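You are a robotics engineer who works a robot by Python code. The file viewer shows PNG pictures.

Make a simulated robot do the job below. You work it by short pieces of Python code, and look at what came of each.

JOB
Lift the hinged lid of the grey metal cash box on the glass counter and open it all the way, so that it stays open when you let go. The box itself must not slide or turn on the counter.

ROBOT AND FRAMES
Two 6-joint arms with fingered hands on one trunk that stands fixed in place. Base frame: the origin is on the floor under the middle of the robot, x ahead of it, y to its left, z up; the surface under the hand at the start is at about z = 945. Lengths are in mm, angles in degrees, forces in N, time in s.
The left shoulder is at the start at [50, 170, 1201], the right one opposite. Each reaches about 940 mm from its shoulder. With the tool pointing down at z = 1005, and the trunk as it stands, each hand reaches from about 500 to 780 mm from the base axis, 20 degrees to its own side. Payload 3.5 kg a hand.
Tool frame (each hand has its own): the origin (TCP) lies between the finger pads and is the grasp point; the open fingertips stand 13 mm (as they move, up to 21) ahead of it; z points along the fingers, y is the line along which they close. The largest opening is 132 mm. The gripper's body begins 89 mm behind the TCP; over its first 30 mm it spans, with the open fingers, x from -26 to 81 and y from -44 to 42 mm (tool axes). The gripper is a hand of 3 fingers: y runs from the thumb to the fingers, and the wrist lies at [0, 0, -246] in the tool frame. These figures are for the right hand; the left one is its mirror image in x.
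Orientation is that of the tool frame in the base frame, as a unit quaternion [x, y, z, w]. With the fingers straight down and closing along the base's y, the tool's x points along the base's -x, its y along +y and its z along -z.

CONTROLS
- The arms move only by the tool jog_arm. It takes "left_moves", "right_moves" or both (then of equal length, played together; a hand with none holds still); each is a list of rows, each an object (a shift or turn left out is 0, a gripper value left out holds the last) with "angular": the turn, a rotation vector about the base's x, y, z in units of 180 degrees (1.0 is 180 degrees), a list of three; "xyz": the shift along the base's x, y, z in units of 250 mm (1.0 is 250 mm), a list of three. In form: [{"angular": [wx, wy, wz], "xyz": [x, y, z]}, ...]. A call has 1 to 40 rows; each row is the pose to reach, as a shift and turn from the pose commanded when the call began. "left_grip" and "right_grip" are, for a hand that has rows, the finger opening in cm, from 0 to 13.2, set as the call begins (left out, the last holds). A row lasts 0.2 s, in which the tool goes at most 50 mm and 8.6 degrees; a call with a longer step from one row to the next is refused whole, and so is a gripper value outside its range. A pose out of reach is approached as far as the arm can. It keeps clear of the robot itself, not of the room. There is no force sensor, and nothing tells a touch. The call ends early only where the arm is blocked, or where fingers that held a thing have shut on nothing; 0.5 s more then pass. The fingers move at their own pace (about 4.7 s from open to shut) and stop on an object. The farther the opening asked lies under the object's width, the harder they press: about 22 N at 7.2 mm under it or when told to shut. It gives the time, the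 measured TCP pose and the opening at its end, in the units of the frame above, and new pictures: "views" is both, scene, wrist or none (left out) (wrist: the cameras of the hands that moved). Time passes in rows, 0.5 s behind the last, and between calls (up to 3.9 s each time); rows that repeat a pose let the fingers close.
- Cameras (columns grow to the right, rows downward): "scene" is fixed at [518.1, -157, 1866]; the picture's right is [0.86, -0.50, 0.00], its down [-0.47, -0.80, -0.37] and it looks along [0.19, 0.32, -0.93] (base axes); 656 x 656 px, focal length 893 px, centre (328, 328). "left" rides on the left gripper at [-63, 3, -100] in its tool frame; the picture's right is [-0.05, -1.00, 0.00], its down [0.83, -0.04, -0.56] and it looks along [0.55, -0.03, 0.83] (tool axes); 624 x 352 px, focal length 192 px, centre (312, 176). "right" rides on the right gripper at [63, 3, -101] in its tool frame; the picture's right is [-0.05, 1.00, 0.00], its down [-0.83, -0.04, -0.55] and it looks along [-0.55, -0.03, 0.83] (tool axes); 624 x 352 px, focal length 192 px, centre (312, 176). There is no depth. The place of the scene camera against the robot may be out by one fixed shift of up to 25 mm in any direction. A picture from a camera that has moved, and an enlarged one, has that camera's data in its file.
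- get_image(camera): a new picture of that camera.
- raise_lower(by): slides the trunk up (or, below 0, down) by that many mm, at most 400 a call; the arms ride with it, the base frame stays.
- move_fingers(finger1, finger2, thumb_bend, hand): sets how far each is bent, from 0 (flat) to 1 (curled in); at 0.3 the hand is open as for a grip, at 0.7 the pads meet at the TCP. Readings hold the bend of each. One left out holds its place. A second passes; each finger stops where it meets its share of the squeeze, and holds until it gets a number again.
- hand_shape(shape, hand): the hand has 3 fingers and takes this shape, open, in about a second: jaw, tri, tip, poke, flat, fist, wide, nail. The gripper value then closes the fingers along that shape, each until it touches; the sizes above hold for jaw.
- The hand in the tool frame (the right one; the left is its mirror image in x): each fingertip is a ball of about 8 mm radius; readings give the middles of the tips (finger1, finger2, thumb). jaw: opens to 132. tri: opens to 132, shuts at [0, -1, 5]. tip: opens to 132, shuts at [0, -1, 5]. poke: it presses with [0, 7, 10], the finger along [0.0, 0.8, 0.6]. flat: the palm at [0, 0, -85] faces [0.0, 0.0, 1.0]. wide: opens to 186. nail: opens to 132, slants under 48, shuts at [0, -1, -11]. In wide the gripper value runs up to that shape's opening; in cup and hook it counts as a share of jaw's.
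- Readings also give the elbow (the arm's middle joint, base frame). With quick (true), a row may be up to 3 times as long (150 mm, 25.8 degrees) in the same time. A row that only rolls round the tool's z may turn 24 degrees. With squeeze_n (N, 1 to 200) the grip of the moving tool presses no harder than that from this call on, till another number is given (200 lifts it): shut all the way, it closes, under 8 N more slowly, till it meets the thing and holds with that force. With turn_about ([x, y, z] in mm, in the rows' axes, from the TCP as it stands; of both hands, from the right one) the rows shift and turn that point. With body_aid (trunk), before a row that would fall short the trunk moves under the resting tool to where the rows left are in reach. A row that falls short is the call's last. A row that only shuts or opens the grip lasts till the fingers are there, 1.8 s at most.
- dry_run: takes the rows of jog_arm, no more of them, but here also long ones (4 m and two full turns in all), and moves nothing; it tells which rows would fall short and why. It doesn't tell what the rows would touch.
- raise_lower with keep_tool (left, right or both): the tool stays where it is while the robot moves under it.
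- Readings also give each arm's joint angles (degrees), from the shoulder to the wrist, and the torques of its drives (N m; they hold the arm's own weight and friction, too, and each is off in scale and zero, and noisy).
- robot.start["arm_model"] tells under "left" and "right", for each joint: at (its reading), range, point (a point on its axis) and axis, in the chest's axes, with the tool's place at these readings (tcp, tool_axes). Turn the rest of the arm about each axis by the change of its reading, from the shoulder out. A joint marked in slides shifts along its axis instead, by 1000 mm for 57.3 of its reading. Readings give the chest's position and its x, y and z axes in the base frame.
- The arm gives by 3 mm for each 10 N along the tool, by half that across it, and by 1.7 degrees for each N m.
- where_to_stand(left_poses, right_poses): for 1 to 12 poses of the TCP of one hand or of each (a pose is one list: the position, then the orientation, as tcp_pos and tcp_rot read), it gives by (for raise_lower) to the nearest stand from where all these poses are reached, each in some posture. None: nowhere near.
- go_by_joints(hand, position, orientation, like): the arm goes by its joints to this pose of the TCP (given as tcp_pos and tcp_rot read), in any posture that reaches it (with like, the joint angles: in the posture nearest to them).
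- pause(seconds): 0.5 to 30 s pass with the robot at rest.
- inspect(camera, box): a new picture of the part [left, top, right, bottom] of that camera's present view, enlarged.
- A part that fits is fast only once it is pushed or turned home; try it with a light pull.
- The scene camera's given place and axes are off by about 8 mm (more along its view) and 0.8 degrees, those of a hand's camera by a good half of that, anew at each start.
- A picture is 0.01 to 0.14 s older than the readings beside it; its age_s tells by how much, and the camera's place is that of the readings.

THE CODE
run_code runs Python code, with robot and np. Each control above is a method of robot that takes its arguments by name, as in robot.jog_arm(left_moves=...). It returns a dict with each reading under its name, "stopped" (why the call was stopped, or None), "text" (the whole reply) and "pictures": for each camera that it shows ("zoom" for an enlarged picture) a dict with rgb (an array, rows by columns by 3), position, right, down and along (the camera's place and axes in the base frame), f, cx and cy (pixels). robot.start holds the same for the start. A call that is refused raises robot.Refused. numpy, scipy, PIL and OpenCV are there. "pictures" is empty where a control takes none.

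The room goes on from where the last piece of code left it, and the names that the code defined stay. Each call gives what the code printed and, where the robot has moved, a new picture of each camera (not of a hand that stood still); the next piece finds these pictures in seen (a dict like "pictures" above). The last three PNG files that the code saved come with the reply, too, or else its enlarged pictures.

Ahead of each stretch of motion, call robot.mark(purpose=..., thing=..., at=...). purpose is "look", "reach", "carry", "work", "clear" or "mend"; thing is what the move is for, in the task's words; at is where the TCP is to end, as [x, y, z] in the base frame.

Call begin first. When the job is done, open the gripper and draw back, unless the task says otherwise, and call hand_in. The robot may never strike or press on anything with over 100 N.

Request:
begin()

```text
The code runs in /workdir/runs/start0.
clock: 0.0
left_tcp_pos: [683.2, 170.4, 1118.3]
left_tcp_rot: [-0.001, 1.0, 0.001, 0.0]
left_opening: 132.0
left_shape: jaw
left_bend: [0.3, 0.3, 0.3]
left_fingertips: [[-12.0, 74.0, 5.3], [12.1, 74.2, 5.3], [0.0, -74.5, 4.4]]
left_joint angles: [0.0, 104.6, 0.0, 13.4, 0.0, -104.6, 90.0]
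left_joint torques: [0.94, 14.57, 0.1, 6.03, -0.15, 0.01, 0.09]
left_elbow: [587.7, 172.4, 1337.7]
right_tcp_pos: [683.1, -170.2, 1079.2]
right_tcp_rot: [0.0, 1.0, 0.0, 0.0]
right_opening: 131.7
right_shape: jaw
right_bend: [0.3, 0.3, 0.3]
right_fingertips: [[12.4, 73.7, 4.5], [-12.7, 74.0, 5.2], [-0.4, -74.3, 3.8]]
right_joint angles: [0.0, 101.2, 0.0, 12.9, 0.0, -101.2, -90.0]
right_joint torques: [-0.27, 14.94, -0.41, 4.23, 0.01, 0.02, -0.05]
right_elbow: [585.8, -169.5, 1307.8]
trunk travel left (down, up): [-686.0, 24.0]
chest position: [-0.0, 0.5, 1201.2]
chest axes: [[1.0, 0.0, -0.0004], [0.0, 1.0, 0.0], [0.0004, 0.0, 1.0]]
at 0 s; pictures: scene, right, left
```

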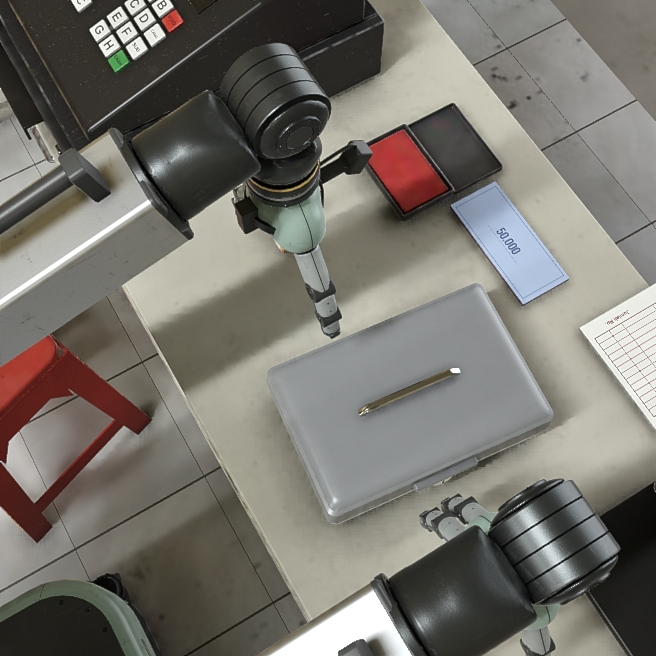

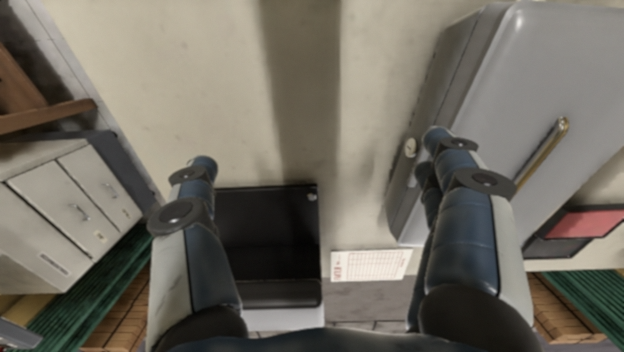

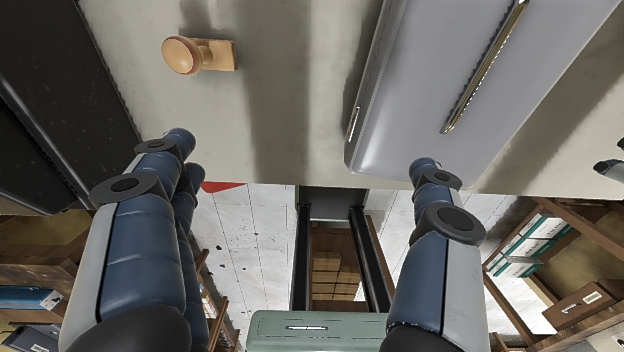

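```python
from PIL import Image
print(robot.start.keys())
print(robot.start['arm_model'])
for k,p in robot.start['pictures'].items():
    print(k,{a:b for a,b in p.items() if a!='rgb'})
r=robot.inspect(camera='scene',box=[250,250,580,580]); z1=r['pictures']['zoom']; print(r['text'])
r=robot.inspect(camera='scene',box=[390,410,510,530]); z2=r['pictures']['zoom']
r=robot.inspect(camera='scene',box=[345,330,475,460]); z3=r['pictures']['zoom']
print({a:b for a,b in z3.items() if a!='rgb'})
```

```text
dict_keys(['stopped', 'text', 'clock', 'left_tcp_pos', 'left_tcp_rot', 'left_opening', 'left_shape', 'left_bend', 'left_fingertips', 'left_joint angles', 'left_joint torques', 'left_elbow', 'right_tcp_pos', 'right_tcp_rot', 'right_opening', 'right_shape', 'right_bend', 'right_fingertips', 'right_joint angles', 'right_joint torques', 'right_elbow', 'trunk travel left (down, up)', 'chest position', 'chest axes', 'pictures', 'arm_model'])
{'left': {'at': [0.0, 104.55, 0.01, 13.37, 0.0, -104.55, 90.0], 'range': [[-107.0, 107.0], [38.0, 138.0], [0.0, 0.0], [0.0, 16.0], [-164.0, 164.0], [-115.0, 115.0], [-172.0, 172.0]], 'point': [[49.6, 170.0, -129.3], [49.5, 170.0, 0.7], [339.9, 170.0, 76.2], [585.1, 170.0, 140.0], [585.1, 170.0, 140.0], [681.8, 170.0, 165.2], [681.9, 170.0, 100.2]], 'axis': [[-0.0004, 0.0, 1.0], [0.0, -1.0, 0.0], [0.0, 0.0, 0.0], [0.9678, 0.0, 0.2517], [-0.9678, 0.0, -0.2517], [0.0, -1.0, -0.0001], [-0.0004, -0.0001, 1.0]], 'slides': [False, False, False, True, False, False, False], 'tcp': [681.9, 170.0, -81.2], 'tool_axes': [[-1.0, 0.0, -0.0004], [0.0, 1.0, 0.0001], [0.0004, 0.0001, -1.0]]}, 'right': {'at': [0.0, 101.19, 0.0, 12.87, 0.0, -101.19, -89.99], 'range': [[-107.0, 107.0], [38.0, 138.0], [0.0, 0.0], [0.0, 16.0], [-164.0, 164.0], [-115.0, 115.0], [-172.0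, 172.0]], 'point': [[49.6, -170.0, -129.3], [49.5, -170.0, 0.7], [343.8, -170.0, 59.1], [583.8, -170.0, 106.7], [583.8, -170.0, 106.7], [681.8, -170.0, 126.1], [681.9, -170.0, 61.1]], 'axis': [[0.0004, 0.0, -1.0], [0.0, -1.0, 0.0], [0.0, 0.0, 0.0], [0.9809, 0.0, 0.1945], [0.9809, 0.0, 0.1945], [0.0, -1.0, 0.0], [0.0004, 0.0, -1.0]], 'slides': [False, False, False, True, False, False, False], 'tcp': [681.9, -170.0, -120.2], 'tool_axes': [[-1.0, 0.0001, -0.0004], [0.0001, 1.0, 0.0], [0.0004, 0.0, -1.0]]}}
scene {'position': array([ 518.1, -157. , 1866. ]), 'right': array([ 0.8641, -0.5034,  0.    ]), 'down': array([-0.4672, -0.802 , -0.3722]), 'along': array([ 0.1874,  0.3216, -0.9282]), 'f': 893.2, 'cx': 328.0, 'cy': 328.0, 'age_s': 0.086}
right {'position': array([ 621. , -166.8, 1179.9]), 'right': array([5.250e-02, 9.986e-01, 8.000e-04]), 'down': array([ 0.83  , -0.0441,  0.5559]), 'along': array([ 0.5553, -0.0285, -0.8312]), 'f': 191.8, 'cx': 312.0, 'cy': 176.0, 'age_s': 0.044}
left {'position': array([ 745.3,  172.4, 1219.4]), 'right': array([ 5.180e-02, -9.987e-01, -6.000e-04]), 'down': array([-0.8303, -0.0434,  0.5556]), 'along': array([-0.555 , -0.0283, -0.8314]), 'f': 191.8, 'cx': 312.0, 'cy': 176.0, 'age_s': 0.022}
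1.99 times; it has an f, cx and cy of its own
{'position': array([ 518.1, -157. , 1866. ]), 'right': array([ 0.8641, -0.5034,  0.    ]), 'down': array([-0.4672, -0.802 , -0.3722]), 'along': array([ 0.1874,  0.3216, -0.9282]), 'f': 4507.3, 'cx': -85.8, 'cy': -10.1, 'age_s': 0.086}
at 0 s; pictures: 002_zoom.png, 003_zoom.png, 004_zoom.png
```

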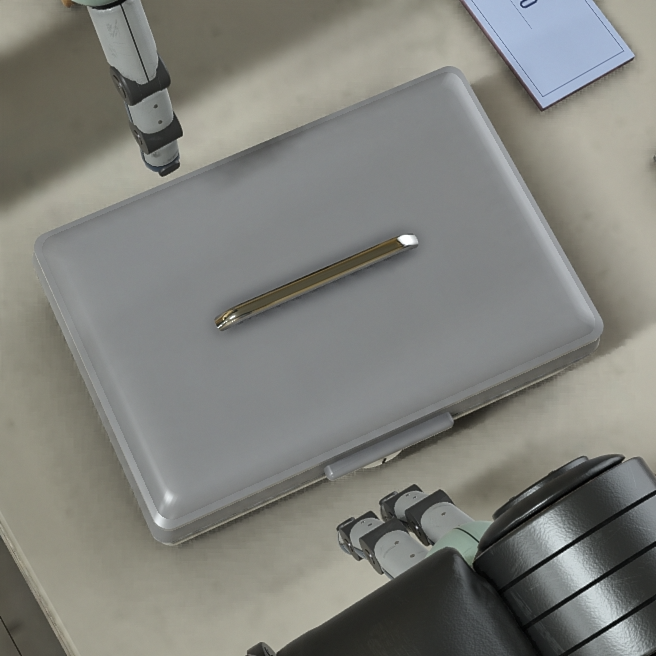

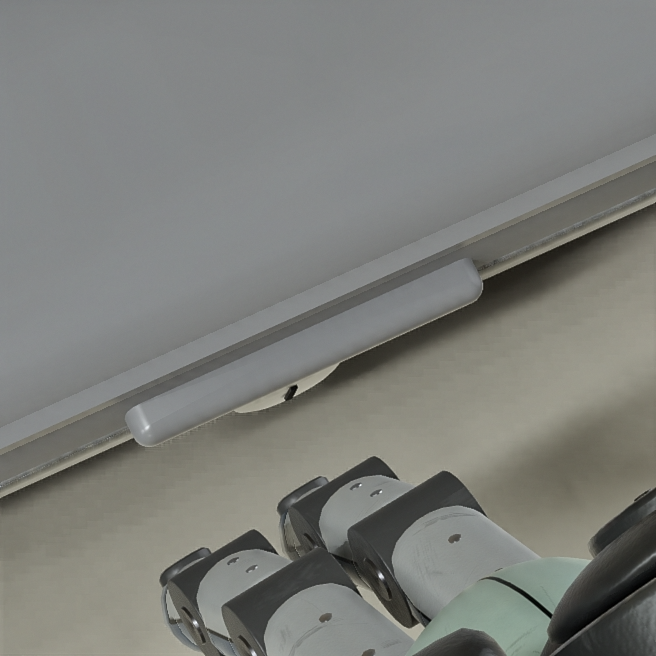

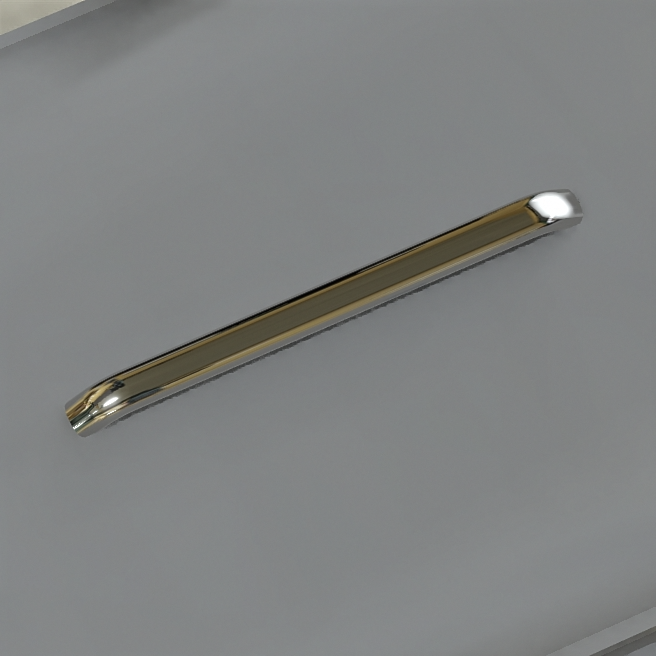

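```python
r=robot.inspect(camera='right',box=[370,0,624,260]); zr=r['pictures']['zoom']; print(r['text'])
r=robot.inspect(camera='left',box=[320,0,624,210]); zl=r['pictures']['zoom']
r=robot.inspect(camera='right',box=[375,110,465,250]); zr2=r['pictures']['zoom']
for z in (zr,zl,zr2): print(z['rgb'].shape,{a:b for a,b in z.items() if a!='rgb'})
```

```text
1.35 times; it has an f, cx and cy of its own
(352, 624, 3) {'position': array([ 621. , -166.8, 1179.9]), 'right': array([5.250e-02, 9.986e-01, 8.000e-04]), 'down': array([ 0.83  , -0.0441,  0.5559]), 'along': array([ 0.5553, -0.0285, -0.8312]), 'f': 259.7, 'cx': 201.6, 'cy': 238.3, 'age_s': 0.044}
(352, 624, 3) {'position': array([ 745.3,  172.4, 1219.4]), 'right': array([ 5.180e-02, -9.987e-01, -6.000e-04]), 'down': array([-0.8303, -0.0434,  0.5556]), 'along': array([-0.555 , -0.0283, -0.8314]), 'f': 321.5, 'cx': 101.0, 'cy': 295.0, 'age_s': 0.022}
(352, 624, 3) {'position': array([ 621. , -166.8, 1179.9]), 'right': array([5.250e-02, 9.986e-01, 8.000e-04]), 'down': array([ 0.83  , -0.0441,  0.5559]), 'along': array([ 0.5553, -0.0285, -0.8312]), 'f': 482.3, 'cx': 40.5, 'cy': 165.9, 'age_s': 0.044}
at 0 s; pictures: 005_zoom.png, 006_zoom.png, 007_zoom.png
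```

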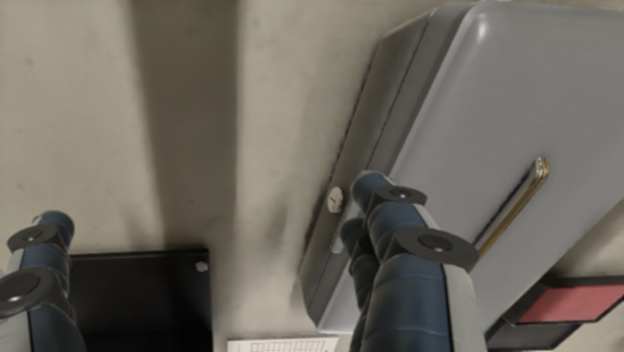

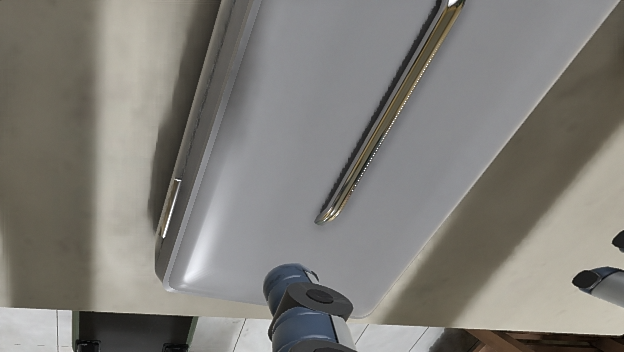

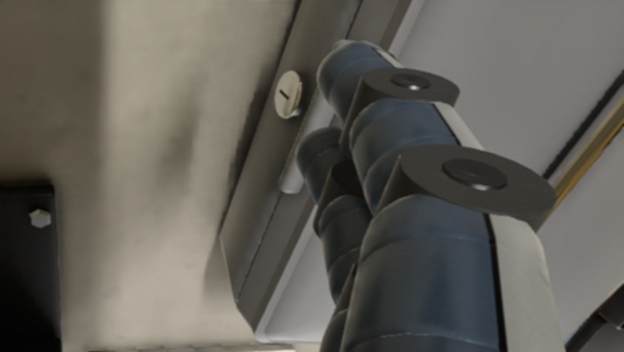

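```python
np.set_printoptions(precision=1,suppress=True)
def ray(p,u,v):
    d=p['along']+p['right']*(u-p['cx'])/p['f']+p['down']*(v-p['cy'])/p['f']
    return np.array(p['position'],float),d/np.linalg.norm(d)
def tri(*obs):
    A=np.zeros((3,3));b=np.zeros(3);rs=[]
    for p,u,v in obs:
        o,d=ray(p,u,v);M=np.eye(3)-np.outer(d,d);A+=M;b+=M@o;rs.append((o,M))
    x=np.linalg.solve(A,b)
    return x,np.array([np.linalg.norm(M@(x-o)) for o,M in rs])
def onz(p,u,v,z):
    o,d=ray(p,u,v);return o+d*(z-o[2])/d[2]
def proj(p,x):
    d=np.array(x)-p['position'];return np.array([p['cx']+p['f']*(d@p['right'])/(d@p['along']),p['cy']+p['f']*(d@p['down'])/(d@p['along'])])
print('handle near',tri((z3,75,420),(zl,322,220),(zr,540,160)), tri((zl,322,220),(zr,540,160)))
print('corner near-left',tri((z1,38,245),(zl,168,290)))
print('corner near-right',tri((z1,160,530),(zl,368,316),(zr,478,3)))
print('corner far-right',tri((z1,602,330),(zr2,257,338)))
print('lip far',tri((z2,480,290),(zr2,285,188)))
print('lock',tri((z2,291,392),(zr2,285,95)))
S=robot.start['pictures']
robot.inspect(camera='scene',box=[260,350,370,460])
robot.inspect(camera='scene',box=[290,440,400,550])
robot.inspect(camera='left',box=[325,90,425,190])
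```

```text
handle near (array([ 676.3,   35.3, 1026. ]), array([8.8, 5.6, 3.7])) (array([ 679.2,   31. , 1026.2]), array([0.7, 0.7]))
corner near-left (array([ 616.2,  119.8, 1020.5]), array([4.5, 4.5]))
corner near-right (array([ 601.4,  -36.2, 1021.5]), array([8.9, 5.9, 3.6]))
corner far-right (array([ 834.6,  -61.3, 1023. ]), array([6.3, 6.3]))
lip far (array([ 751. ,  -59.8, 1005.4]), array([5.8, 5.8]))
lock (array([720.1, -53.6, 972.5]), array([6.2, 6.2]))
at 0 s; pictures: 008_zoom.png, 009_zoom.png, 010_zoom.png
```

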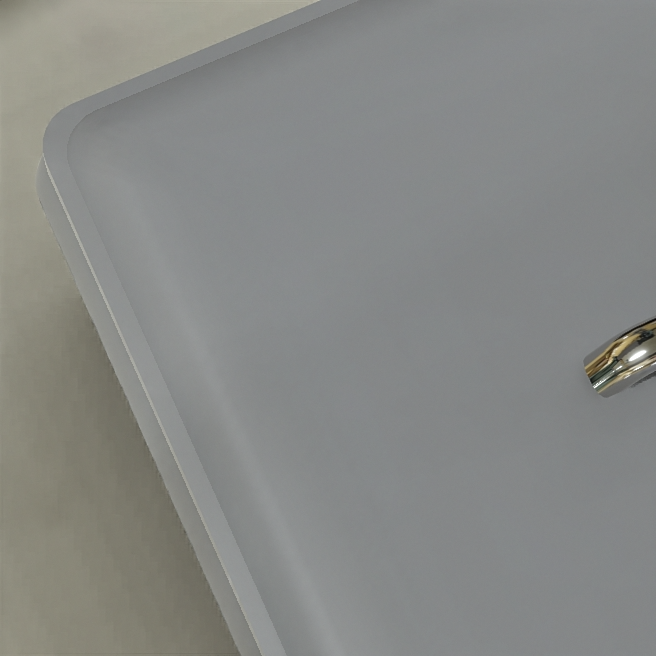

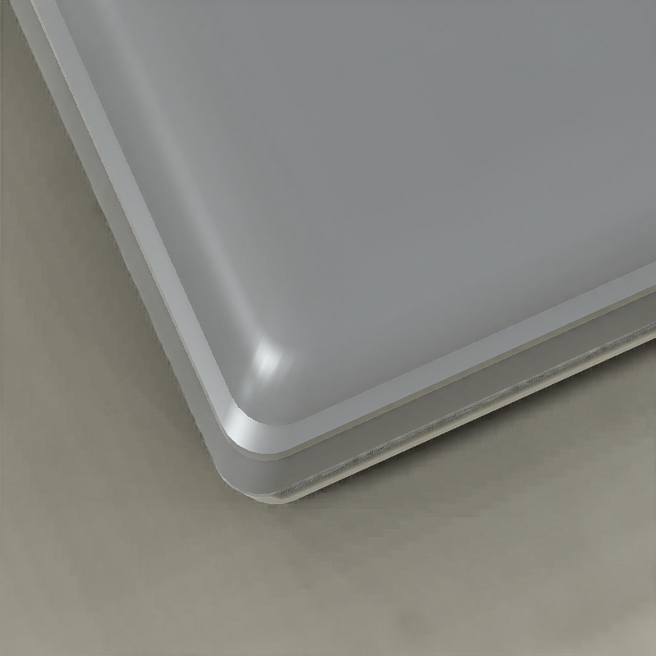

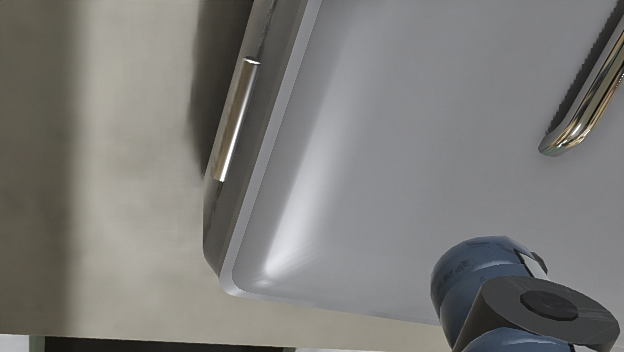

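```python
from scipy.spatial.transform import Rotation as Rot
import cv2
st=robot.start
def T(r,h): return np.array(r[h+'_tcp_pos']),Rot.from_quat(r[h+'_tcp_rot']).as_matrix()
def tips(r,h):
    p,R=T(r,h); return np.array([p+R@np.array(t) for t in r[h+'_fingertips']])
print(tips(st,'left'),tips(st,'right'))
print('left thumb in z1',proj(z1,tips(st,'left')[2]))
print('right f in z2',[proj(z2,t) for t in tips(st,'right')[:2]])
print('right tips in right',[proj(S['right'],t) for t in tips(st,'right')])
print('left tips in left',[proj(S['left'],t) for t in tips(st,'left')])
print('right tips in left',[proj(zl,t) for t in tips(st,'right')])
def ontool(pic,r,h,u,v,x):
    p,R=T(r,h);o,d=ray(pic,u,v);o=R.T@(o-p);d=R.T@d
    return o+d*(x-o[0])/d[0]
for uv in [(447,220),(441,179)]: print('thumb',ontool(S['left'],st,'left',*uv,-11))
for uv in [(124,185),(155,144)]: print('finger',ontool(S['left'],st,'left',*uv,-23))
for n,uv in dict(stampbase=(232,55),reg1=(85,0),reg2=(140,150),edge=(300,187)).items(): print(n,onz(S['left'],*uv,945))
for n,uv in dict(black=(318,185),black2=(215,190),paper=(331,250)).items(): print(n,onz(S['right'],*uv,945))
a=robot.inspect(camera='left',box=[370,140,500,260])['pictures']['zoom']
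b=robot.inspect(camera='right',box=[140,140,270,250])['pictures']['zoom']
c=robot.inspect(camera='right',box=[410,0,540,80])['pictures']['zoom']
print(proj(a,tips(st,'left')[2]),proj(b,tips(st,'right')[2]))
```

```text
[[ 695.1  244.4 1113.1]
 [ 671.   244.6 1113.1]
 [ 683.3   95.9 1113.8]] [[ 670.7  -96.5 1074.7]
 [ 695.8  -96.2 1074. ]
 [ 683.5 -244.5 1075.4]]
left thumb in z1 [189. 155.]
right f in z2 [array([293.9, 641.8]), array([422.9, 561.8])]
right tips in right [array([435.4, 141.5]), array([423.8, 176.2]), array([196.7, 171.7])]
left tips in left [array([186.9, 141.7]), array([197.9, 175.3]), array([424.9, 169.9])]
right tips in left [array([603.8, 282.1]), array([648.9, 237.2]), array([902.2, 274.4])]
thumb [-11.  -51.2 -50.5]
thumb [-11.  -65.  -22.5]
finger [-23.   59.8 -52. ]
finger [-23.   70.1 -22. ]
stampbase [733.  268.9 945. ]
reg1 [775.1 416.7 945. ]
reg2 [597.3 436.8 945. ]
edge [537.4 183.3 945. ]
black [ 794.9 -166.6  945. ]
black2 [ 796.  -326.2  945. ]
paper [ 956.5 -146.5  945. ]
[282.6  87.8] [285.4 101.4]
at 0 s; pictures: 011_zoom.png, 012_zoom.png, 013_zoom.png
```

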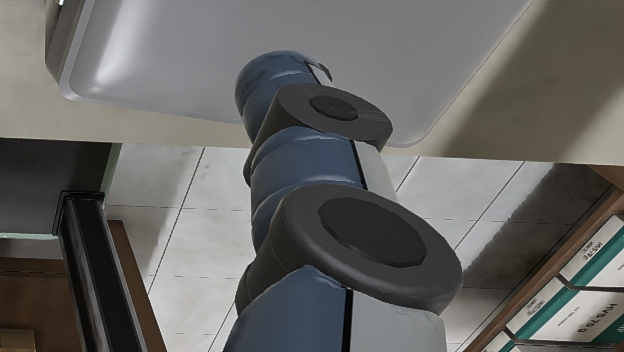

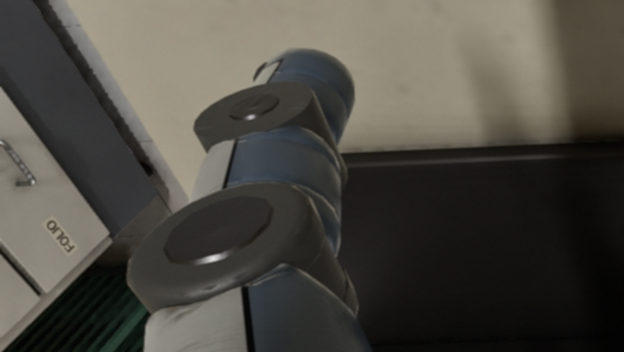

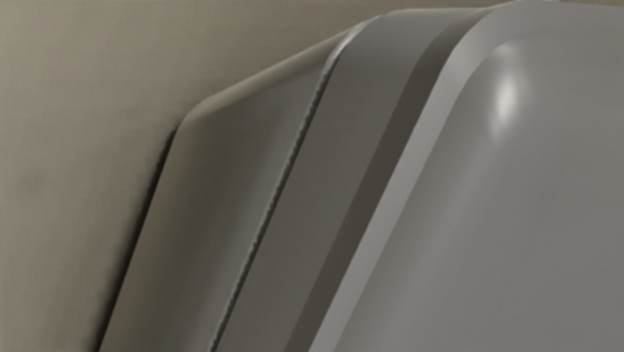

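```python
def Z(cam,box): return robot.inspect(camera=cam,box=box)['pictures']['zoom']
s8=Z('scene',[260,350,370,460]); s9=Z('scene',[290,440,400,550]); l10=Z('left',[325,90,425,190])
sa=Z('scene',[420,265,530,375]); sb=Z('scene',[470,360,580,470]); sc=Z('scene',[280,260,390,370])
ra=Z('right',[390,115,480,195]); la=Z('left',[140,115,240,195]); lb=Z('left',[560,125,624,195]); lc=Z('left',[430,0,624,140])
def mont(ps,name,cols=2):
    ims=[np.array(p['rgb']) for p in ps]
    rows=[np.hstack(ims[i:i+cols]) for i in range(0,len(ims),cols)]
    Image.fromarray(np.vstack(rows).astype(np.uint8)).save(name)
mont([sa,sb],'m1.png'); mont([ra,la,lb,lc],'m2.png'); mont([sc],'m3.png',1)
print([proj(ra,t) for t in tips(st,'right')[:2]],[proj(la,t) for t in tips(st,'left')[:2]],[proj(lb,t) for t in tips(st,'right')[:2]],proj(sc,tips(st,'left')[2]))
```

```text
[array([313.9, 116.6]), array([262.8, 269.1])] [array([298.2, 117.3]), array([346.7, 265.5])] [array([563.5, 217.8]), array([698.9,  83.2])] [388.  405.2]
at 0 s; pictures: m1.png, m2.png, m3.png
```

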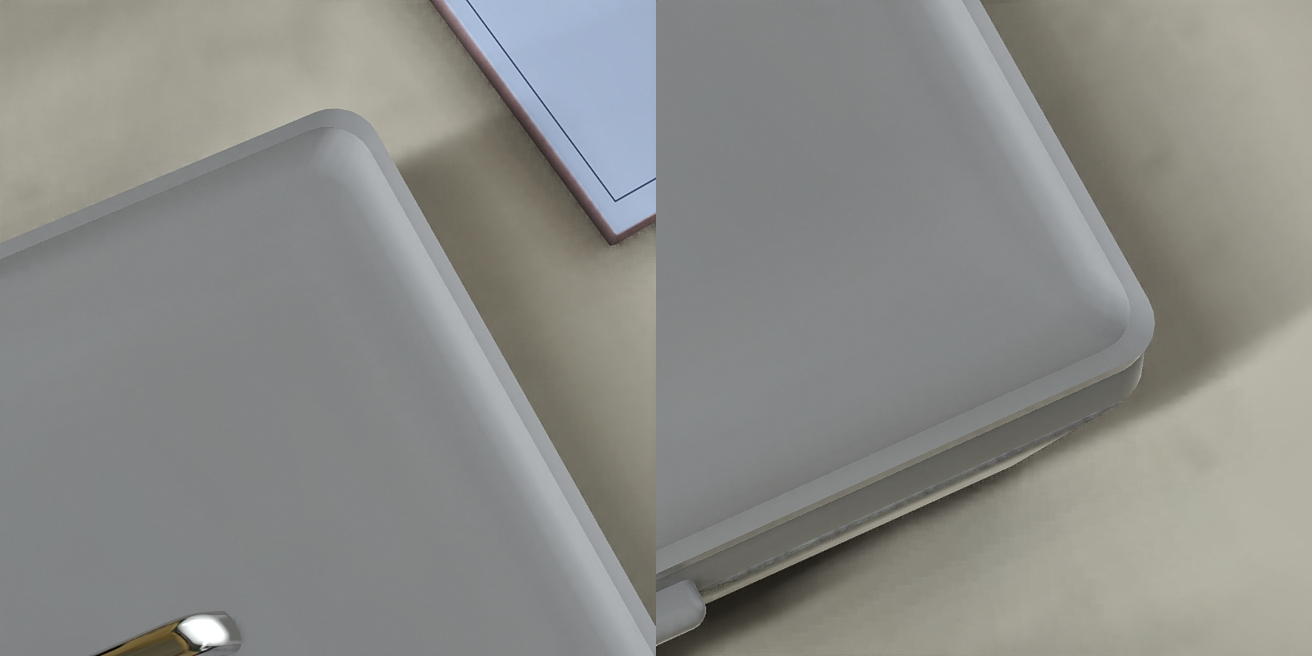

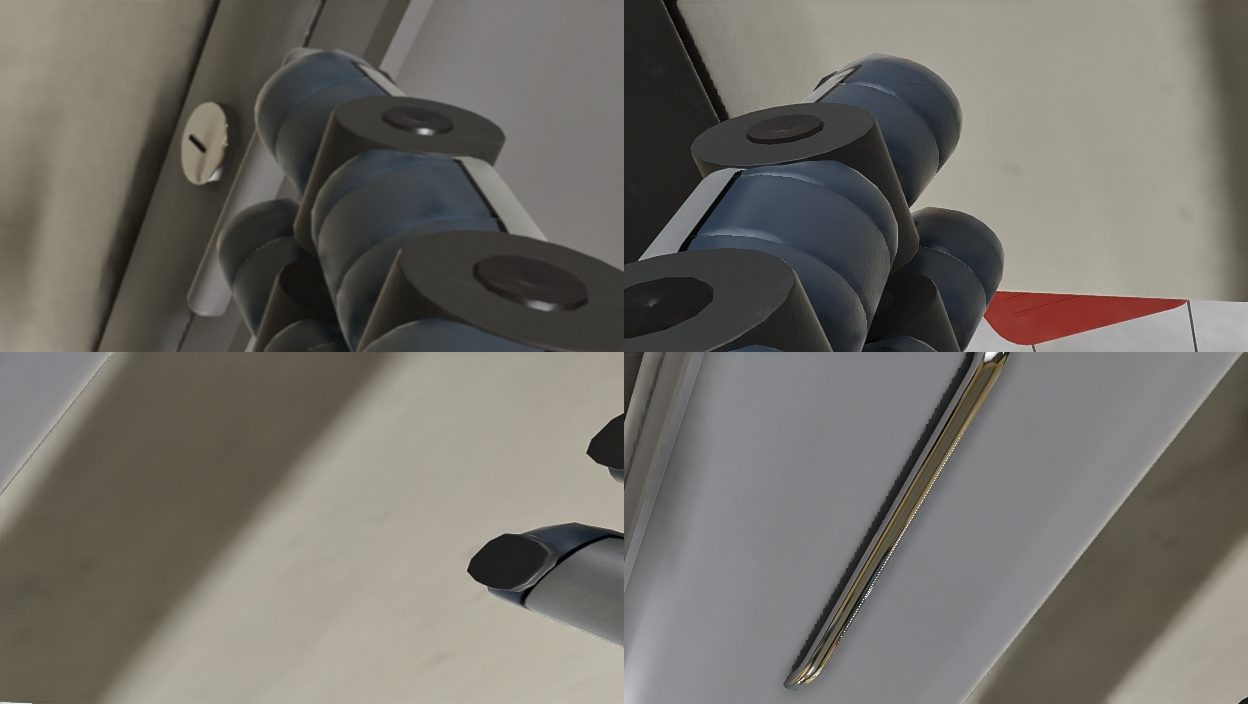

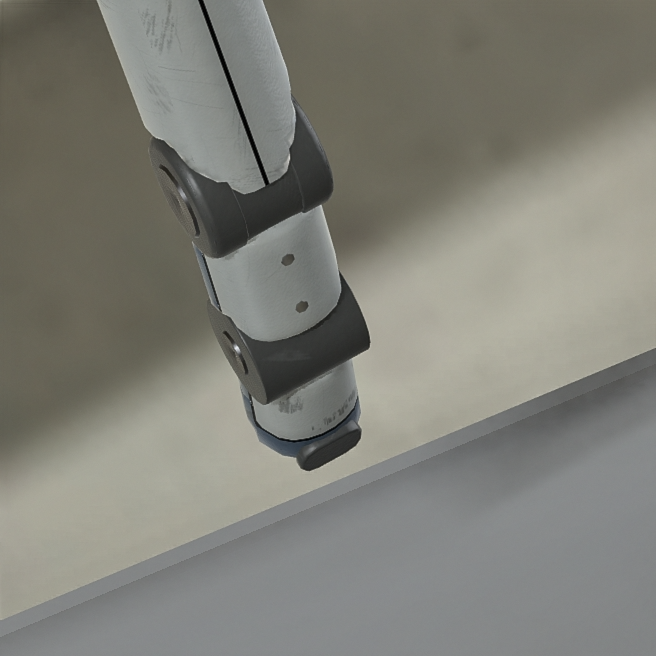

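```python
from scipy.optimize import least_squares
names=['cx','cy','yaw','Li','Di','zt','D','zs','zb','hv','hz','hu0','hu1','lipv','lipz','liph','lockv','lockz','hl','hzz']
x0=dict(cx=725,cy=28,yaw=-6.2,Li=115,Di=80,zt=1023,D=83,zs=1000,zb=945,hv=85,hz=1000,hu0=-90,hu1=-55,lipv=-95,lipz=1005,liph=32,lockv=-88,lockz=975,hl=50,hzz=1026)
def BF(m):
    return np.array([m['cx'],m['cy'],0]),Rot.from_euler('z',m['yaw'],degrees=True).as_matrix()
def W(m,u,v,z):
    o,R=BF(m);return o+R@np.array([u,v,z])
def corr(p,c,Rt=np.eye(3)):
    q=dict(p);R=Rot.from_rotvec(Rt@np.radians(c[3:])).as_matrix()
    q['position']=p['position']+Rt@c[:3]
    for k in('right','down','along'):q[k]=R@p[k]
    return q
RL0=T(st,'left')[1];RR0=T(st,'right')[1];I3=np.eye(3)
U=lambda v,z:(lambda m:(W(m,-50,v(m),z(m)),W(m,50,v(m),z(m))))
V=lambda u,z:(lambda m:(W(m,u(m),-50,z(m)),W(m,u(m),50,z(m))))
g=lambda k,s=1:(lambda m:s*m[k])
topB=U(g('Di'),g('zt'));topF=U(g('Di',-1),g('zt'));topN=V(g('Li',-1),g('zt'));topX=V(g('Li'),g('zt'))
seamF=U(g('D',-1),g('zs'));seamB=U(g('D'),g('zs'));botF=U(g('D',-1),g('zb'));botB=U(g('D'),g('zb'))
lines=[(0,I3,s8,topB,[(100,112),(365,0)]),(0,I3,s8,topN,[(72,170),(285,650)]),(0,I3,s9,topN,[(47,0),(240,400)]),(0,I3,s9,topF,[(300,422),(655,261)]),
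(0,I3,sa,topB,[(0,260),(315,129)]),(0,I3,sa,topX,[(375,160),(655,650)]),(0,I3,sb,topX,[(306,0),(465,280)]),(0,I3,sb,topF,[(455,342),(0,550)]),
(0,I3,s9,seamF,[(300,488),(655,325)]),(0,I3,sb,seamF,[(70,581),(400,432)]),
(1,RL0,l10,topB,[(322,0),(234,268)]),(1,RL0,l10,topN,[(250,293),(430,322)]),(1,RL0,l10,seamB,[(276,0),(210,220)]),(1,RL0,l10,botB,[(254,0),(208,165)]),
(1,RL0,lc,topF,[(606,0),(340,345)]),
(2,RR0,c,topF,[(470,75),(335,350)]),(2,RR0,c,topN,[(540,24),(620,32)]),(2,RR0,c,seamF,[(328,75),(213,350)]),(2,RR0,c,botF,[(175,130),(100,350)]),
(2,RR0,ra,seamF,[(324,0),(180,345)]),(2,RR0,ra,botF,[(222,0),(105,335)]),(2,RR0,ra,topF,[(433,0),(400,68)]),(2,RR0,zr2,topF,[(318,240),(268,332)])]
pts=[(0,I3,sc,lambda m:tips(st,'left')[2],(302,400),1.5),(0,I3,z2,lambda m:tips(st,'right')[0],(213,603),2.5),(0,I3,z2,lambda m:tips(st,'right')[1],(330,525),2.5),
(1,RL0,la,lambda m:tips(st,'left')[0],(278,115),2),(1,RL0,la,lambda m:tips(st,'left')[1],(329,257),2),(1,RL0,a,lambda m:tips(st,'left')[2],(278,92),2),(1,RL0,lb,lambda m:tips(st,'right')[0],(535,213),4),
(2,RR0,ra,lambda m:tips(st,'right')[0],(313,108),2),(2,RR0,ra,lambda m:tips(st,'right')[1],(268,250),2),(2,RR0,b,lambda m:tips(st,'right')[2],(311,90),2),
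(1,RL0,l10,lambda m:W(m,m['hu0'],m['hv'],m['hz']),(218,180),.5),(1,RL0,l10,lambda m:W(m,m['hu1'],m['hv'],m['hz']),(252,61),.5),
(0,I3,z2,lambda m:W(m,0,m['lockv'],m['lockz']),(291,392),.7),(2,RR0,ra,lambda m:W(m,0,m['lockv'],m['lockz']),(198,143),.7),
(0,I3,z2,lambda m:W(m,m['liph'],m['lipv'],m['lipz']),(486,296),.7),(0,I3,z2,lambda m:W(m,-m['liph'],m['lipv'],m['lipz']),(140,451),.7),
(2,RR0,ra,lambda m:W(m,m['liph'],m['lipv'],m['lipz']),(188,313),1),(2,RR0,ra,lambda m:W(m,-m['liph'],m['lipv'],m['lipz']),(294,46),1),
(0,I3,z3,lambda m:W(m,-m['hl'],0,m['hzz']),(72,420),1),(0,I3,z3,lambda m:W(m,m['hl'],0,m['hzz']),(578,205),1),(1,RL0,l10,lambda m:W(m,-m['hl'],0,m['hzz']),(548,154),1),(2,RR0,zr,lambda m:W(m,-m['hl'],0,m['hzz']),(542,158),1.5)]
def res(x):
    m=dict(zip(names,x));C=x[len(names):].reshape(3,6);r=[]
    for ci,Rt,p,L,uvs in lines:
        q=corr(p,C[ci],Rt);A,B=L(m)
        for uv in uvs:
            o,d=ray(q,*uv);n=np.cross(d,B-A);n/=np.linalg.norm(n);r.append(n@(A-o)/.5)
    for ci,Rt,p,P,uv,s in pts:
        q=corr(p,C[ci],Rt);X=P(m);dep=(X-q['position'])@q['along']
        r+=list((proj(q,X)-uv)*dep/q['f']/s)
    r+=list(C[0]/[12,12,14,.6,.6,.6])+list(C[1]/[3,3,3,.35,.35,.35])+list(C[2]/[3,3,3,.35,.35,.35])
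    r+=[(m['zb']-945)/3,(m['hz']-m['zs'])/1]
    return np.array(r)
def fit():
    global m,C
    s=least_squares(res,np.r_[[x0[k] for k in names],np.zeros(18)],loss='soft_l1')
    sd=np.sqrt(np.diag(np.linalg.inv(s.jac.T@s.jac)))
    m=dict(zip(names,s.x));C=s.x[len(names):].reshape(3,6)
    print({k:(round(float(v),1),round(float(e),1)) for (k,v),e in zip(m.items(),sd)});print(C.round(2));print(s.fun)
fit()
```

```text
{'cx': (733.6, 1.1), 'cy': (25.8, 0.9), 'yaw': (-6.2, 0.3), 'Li': (120.0, 0.7), 'Di': (78.5, 0.5), 'zt': (1022.9, 1.7), 'D': (84.2, 0.6), 'zs': (999.4, 2.1), 'zb': (959.4, 2.4), 'hv': (86.4, 0.8), 'hz': (999.4, 2.3), 'hu0': (-90.1, 1.1), 'hu1': (-49.4, 1.0), 'lipv': (-89.6, 0.8), 'lipz': (1004.2, 2.2), 'liph': (35.3, 0.5), 'lockv': (-87.0, 0.9), 'lockz': (976.9, 2.4), 'hl': (55.3, 0.7), 'hzz': (1027.4, 2.0)}
[[  2.9 -13.6  11.9   0.2  -0.3  -0.2]
 [  0.6  -2.8  -0.3  -0.3  -0.3  -0.2]
 [ -0.7  -2.2  -2.8   0.    0.2   0.1]]
[-0.1  0.2 -0.7  0.1  2.5 -1.4  0.   0.2  0.1 -0.2  0.2 -0.8  0.3  0.
  0.7 -0.1 -0.5  0.1 -0.1 -0.3  0.3  0.5 -0.6  1.4  0.6  1.7 -5.5 -5.1
  0.6 -0.5  0.1 -0.4  0.2 -0.2  1.   0.5 -0.2  0.1  0.3 -0.7  0.1 -0.7
 -1.1 -1.2  4.9  1.4  0.4 -0.2 -0.2  0.7  0.4  0.6  0.3 -0.1  0.2  0.4
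 -0.6 -0.3  1.1  0.7  0.7 -0.2  0.3  0.5 -0.8  0.4 -0.1 -0.   0.1  0.
 -0.1 -0.1 -0.1  0.1  0.6 -0.8  0.2  0.1 -0.1 -0.7 -0.1  0.4  0.3  0.5
 -0.6 -0.1 -0.5  0.1  0.5  0.1  0.2 -1.1  0.9  0.3 -0.5 -0.3  0.2 -0.9
 -0.1 -1.  -0.9 -0.5 -0.2 -0.8 -0.9  0.   0.6  0.4  4.8  0. ]
at 0 s; pictures: none, as the robot has not moved
```

```python
lines=[l for l in lines if l[3] not in (botB,botF)]
fit()
Sc=corr(S['scene'],C[0])
print('register handle',onz(Sc,45,158,990),'drawer corner',onz(Sc,380,72,945),'body corner',[onz(Sc,90,138,z) for z in (1050,1100,1150)])
def Rtool(phi,psi):
    # box frame u,v,z ; phi: pitch down from +v ; psi: lean toward +u
    ph,ps=np.radians([phi,psi])
    d=np.array([0,np.cos(ph),-np.sin(ph)]);y=np.array([0,np.sin(ph),np.cos(ph)])
    z=np.cos(ps)*d+np.sin(ps)*np.array([1,0,0]);x=np.cross(y,z)
    return BF(m)[1]@np.c_[x,y,z]
def lidpt(th,r,n,u):
    t=np.radians(th)
    return W(m,u,m['hv']-r*np.cos(t)+n*np.sin(t),m['hz']+r*np.sin(t)+n*np.cos(t))
cmd={h:T(st,h) for h in('left','right')}
def rows(h,poses):
    p0,R0=cmd[h]
    return [dict(xyz=((p-p0)/250).tolist(),angular=(Rot.from_matrix(R@R0.T).as_rotvec()/np.pi).tolist()) for p,R in poses]
def ease(n): 
    t=np.arange(1,n+1)/n;return t*t*(3-2*t)
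def interp(A,B,ss):
    rv=Rot.from_matrix(B[1]@A[1].T).as_rotvec()
    return [(A[0]+(B[0]-A[0])*s,Rot.from_rotvec(rv*s).as_matrix()@A[1]) for s in ss]
th_t=np.array([0,-26.5,11.])
R1=Rtool(24,12);P1=W(m,-21,-116,990)-R1@th_t
print(P1,P1-246*R1[:,2])
rp=interp(cmd['right'],(P1,R1),ease(18));lp=interp(cmd['left'],(np.array([505,355,1125.]),cmd['left'][1]),ease(18))
o_,Rb=BF(m)
for i,(p,R) in enumerate(rp):
    op=max(38,132-28*0.2*(i+1));h=op/2+8
    print(i,Rb.T@(p+R@[0,-h,10]-o_),Rb.T@(p+R@[0,h,10]-o_))
print(robot.dry_run(left_moves=rows('left',lp),right_moves=rows('right',rp))['text'])
arc=[(P1,R1)]+[(lidpt(t,168,-8,-21)-Rtool(f,s)@th_t,Rtool(f,s)) for t,f,s in [(0,24,12),(20,41,15),(45,62,20),(70,83,25),(88,98,28),(95,100,29)]]
print(robot.dry_run(left_moves=rows('left',[lp[-1]]*len(arc)),right_moves=rows('right',arc))['text'])
```

```text
{'cx': (733.6, 1.0), 'cy': (25.7, 0.9), 'yaw': (-6.2, 0.3), 'Li': (120.1, 0.7), 'Di': (78.6, 0.4), 'zt': (1024.2, 1.5), 'D': (84.6, 0.6), 'zs': (1001.5, 1.9), 'zb': (945.0, 3.0), 'hv': (86.3, 0.7), 'hz': (1001.5, 2.2), 'hu0': (-89.9, 1.1), 'hu1': (-49.5, 1.0), 'lipv': (-89.7, 0.8), 'lipz': (1005.4, 2.1), 'liph': (35.3, 0.5), 'lockv': (-87.1, 0.9), 'lockz': (978.0, 2.3), 'hl': (55.4, 0.7), 'hzz': (1028.6, 1.8)}
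[[  2.4 -13.3  14.2   0.1  -0.3  -0.2]
 [  0.7  -2.    0.3   0.   -0.2  -0.2]
 [ -0.3  -2.2  -4.    0.    0.2   0.3]]
[-0.2  0.1 -0.7  0.2  2.6 -1.3 -0.1  0.   0.1 -0.3  0.2 -0.8  0.3  0.
  0.5 -0.2 -0.2  0.3  0.1 -0.1  0.1  0.1 -1.   1.4 -0.4  0.6  0.7 -0.8
  0.2 -0.4  0.2 -0.3  0.9  0.3 -0.1 -1.3 -1.2 -1.3  4.6  0.9  0.5  0.1
 -0.3  0.7  0.3  0.6 -0.  -0.1 -0.1  0.5 -0.5 -0.4  0.6  0.4  0.3 -0.3
  0.   0.3 -0.4  0.3 -0.1 -0.   0.1  0.  -0.1 -0.1 -0.2  0.1  0.6 -0.8
  0.2  0.  -0.2 -0.6 -0.2  0.4  0.3  0.5 -0.5 -0.2 -0.4 -0.   0.5  0.
  0.2 -1.1  1.   0.2 -0.5 -0.3  0.2 -0.7  0.1  0.1 -0.5 -0.6 -0.1 -0.7
 -1.4  0.1  0.7  0.7  0.   0. ]
register handle [529.9 490.7 990. ] drawer corner [951.8 426.8 945. ] body corner [array([ 582.2,  444.9, 1050. ]), array([ 578.5,  407.9, 1100. ]), array([ 574.8,  370.8, 1150. ])]
[ 698.   -86.1 1018.6] [ 623.4 -299.1 1116.5]
0 [ -21.4 -270.2 1067.9] [ -36.5 -128.6 1069.4]
1 [ -21.9 -264.9 1064.5] [ -35.7 -128.9 1069.8]
2 [ -22.4 -258.2 1059.2] [ -34.6 -128.  1070.3]
3 [ -23.  -250.  1052.6] [ -33.3 -126.1 1070.7]
4 [ -23.5 -240.5 1045.2] [ -31.9 -123.6 1070.8]
5 [ -23.8 -229.8 1037.2] [ -30.5 -120.6 1070.6]
6 [ -24.1 -218.2 1029.2] [ -29.  -117.5 1070. ]
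7 [ -24.2 -205.9 1021.3] [ -27.7 -114.3 1068.8]
8 [ -24.1 -193.2 1014.1] [ -26.4 -111.3 1067. ]
9 [ -23.9 -180.5 1007.5] [ -25.3 -108.3 1064.6]
10 [ -23.6 -168.  1001.9] [ -24.3 -105.6 1061.6]
11 [ -23.2 -156.3  997.4] [ -23.5 -103.1 1058.2]
12 [ -22.7 -145.6  993.9] [ -22.8 -100.8 1054.4]
13 [ -22.3 -136.1  991.6] [ -22.2  -98.9 1050.4]
14 [ -21.8 -128.2  990.3] [ -21.8  -97.3 1046.3]
15 [ -21.5 -122.1  990.1] [ -21.5  -96.3 1042.5]
16 [ -21.3 -118.1  990.5] [ -21.3  -95.7 1039.6]
17 [ -21.2 -117.1  989.9] [ -21.2  -95.1 1039.3]
every row is in reach
left fingertips at the last pose, as now bent (base frame): [[516.0, 429.0, 1121.0], [492.0, 429.0, 1121.0], [504.0, 280.0, 1122.0]]
right fingertips at the last pose, as now bent (base frame): [[691.0, -48.0, 1084.0], [713.0, -55.0, 1086.0], [695.0, -113.0, 950.0]]
every row is in reach
left fingertips at the last pose, as now bent (base frame): [[516.0, 429.0, 1121.0], [492.0, 429.0, 1121.0], [504.0, 280.0, 1122.0]]
right fingertips at the last pose, as now bent (base frame): [[719.0, 220.0, 1153.0], [741.0, 220.0, 1164.0], [714.0, 75.0, 1185.0]]
at 0 s; pictures: scene
```

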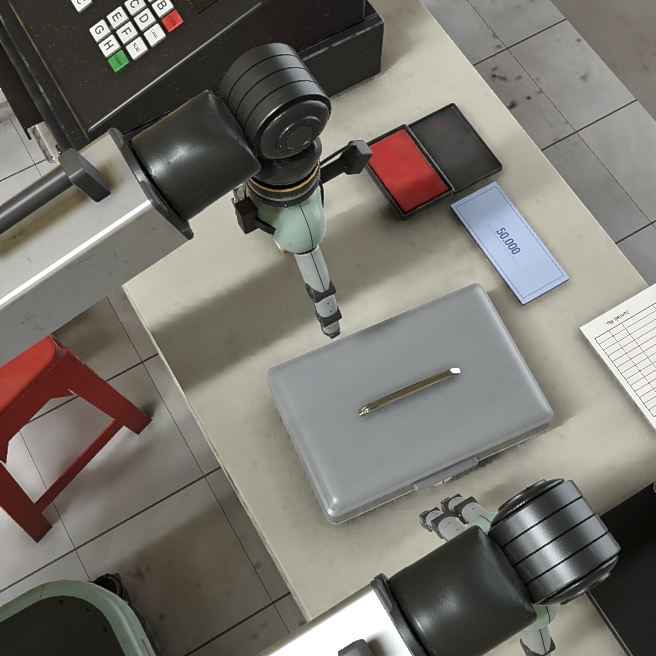

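```python
log=[]
def go(right=None,left=None,**k):
    kw=dict(k)
    if right: kw['right_moves']=rows('right',right)
    if left: kw['left_moves']=rows('left',left)
    r=robot.jog_arm(**kw);log.append(r)
    if right: cmd['right']=right[-1]
    if left: cmd['left']=left[-1]
    print('stopped',r['stopped'])
    for k in('clock','right_tcp_pos','right_opening','right_bend','right_fingertips','right_joint angles','right_joint torques','left_tcp_pos','chest position'):print(k,r.get(k))
    p,R=T(r,'right');print('err',p-cmd['right'][0],np.degrees(Rot.from_matrix(R@cmd['right'][1].T).as_rotvec()))
    return r
robot.mark(purpose='reach',thing='lid of the cash box',at=P1.tolist())
r1=go(right=rp,left=lp,right_grip=3.7,squeeze_n=10,views='both')
print([Rb.T@(t-o_) for t in tips(r1,'right')])
```

```text
stopped None
clock 4.5
right_tcp_pos [698.9, -85.3, 1019.8]
right_opening 35.9
right_bend [0.59, 0.59, 0.59]
right_fingertips [[11.7, 25.8, 5.6], [-12.4, 25.6, 5.3], [0.5, -28.2, 2.9]]
right_joint angles [12.7, 82.1, 0.0, 9.9, 67.2, -80.7, -100.0]
right_joint torques [-0.44, 14.42, -0.72, -3.02, 0.96, -0.14, -0.07]
left_tcp_pos [504.5, 355.3, 1124.9]
chest position [-0.3, 0.6, 1201.2]
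err [0.9 0.8 1.2] [-0.4  0.1 -0.1]
[array([ -32.7,  -96.3, 1040. ]), array([  -9.2, -101.2, 1042. ]), array([ -22.5, -123.1,  992.9])]
at 5 s; pictures: scene, right, left
```

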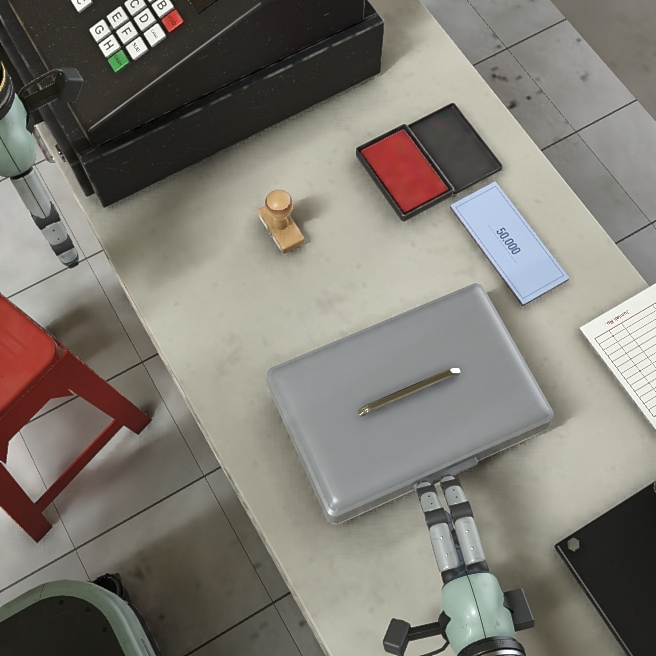

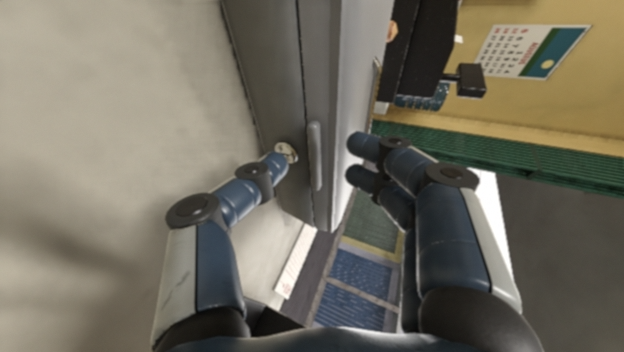

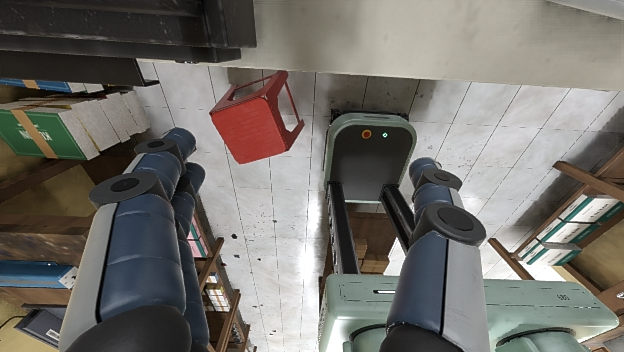

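```python
rb=Z('right',[240,115,390,200]); rc=Z('right',[230,0,400,110]); rd=Z('right',[250,170,380,245]); sd_=Z('scene',[390,430,500,540])
RR1=T(r1,'right')[1]
def big(p,name,k=2,marks=(),cc=None):
    im=cv2.resize(np.array(p['rgb']).astype(np.uint8),None,fx=k,fy=k,interpolation=cv2.INTER_CUBIC)
    q=cc or p
    for X,rad in marks:
        uv=proj(q,X)*k;dep=(X-q['position'])@q['along']
        cv2.circle(im,(int(uv[0]),int(uv[1])),max(2,int(rad*q['f']/dep*k)),(255,0,0),1)
    Image.fromarray(im).save(name)
mk=[(t,8) for t in tips(r1,'right')]+[(W(m,s*m['liph'],m['lipv'],m['lipz']),0) for s in(-1,1)]+[(W(m,0,m['lockv'],m['lockz']),0)]+[(W(m,u,-m['D'],m['zs']),0) for u in range(-100,121,20)]+[(W(m,u,-m['Di'],m['zt']),0) for u in range(-100,121,20)]
big(rb,'a.png',2,mk,corr(rb,C[2],RR1));big(rc,'b.png',2,mk,corr(rc,C[2],RR1));big(sd_,'c.png',1,mk,corr(sd_,C[0]))
```

```text
at 5 s; pictures: a.png, b.png, c.png
```

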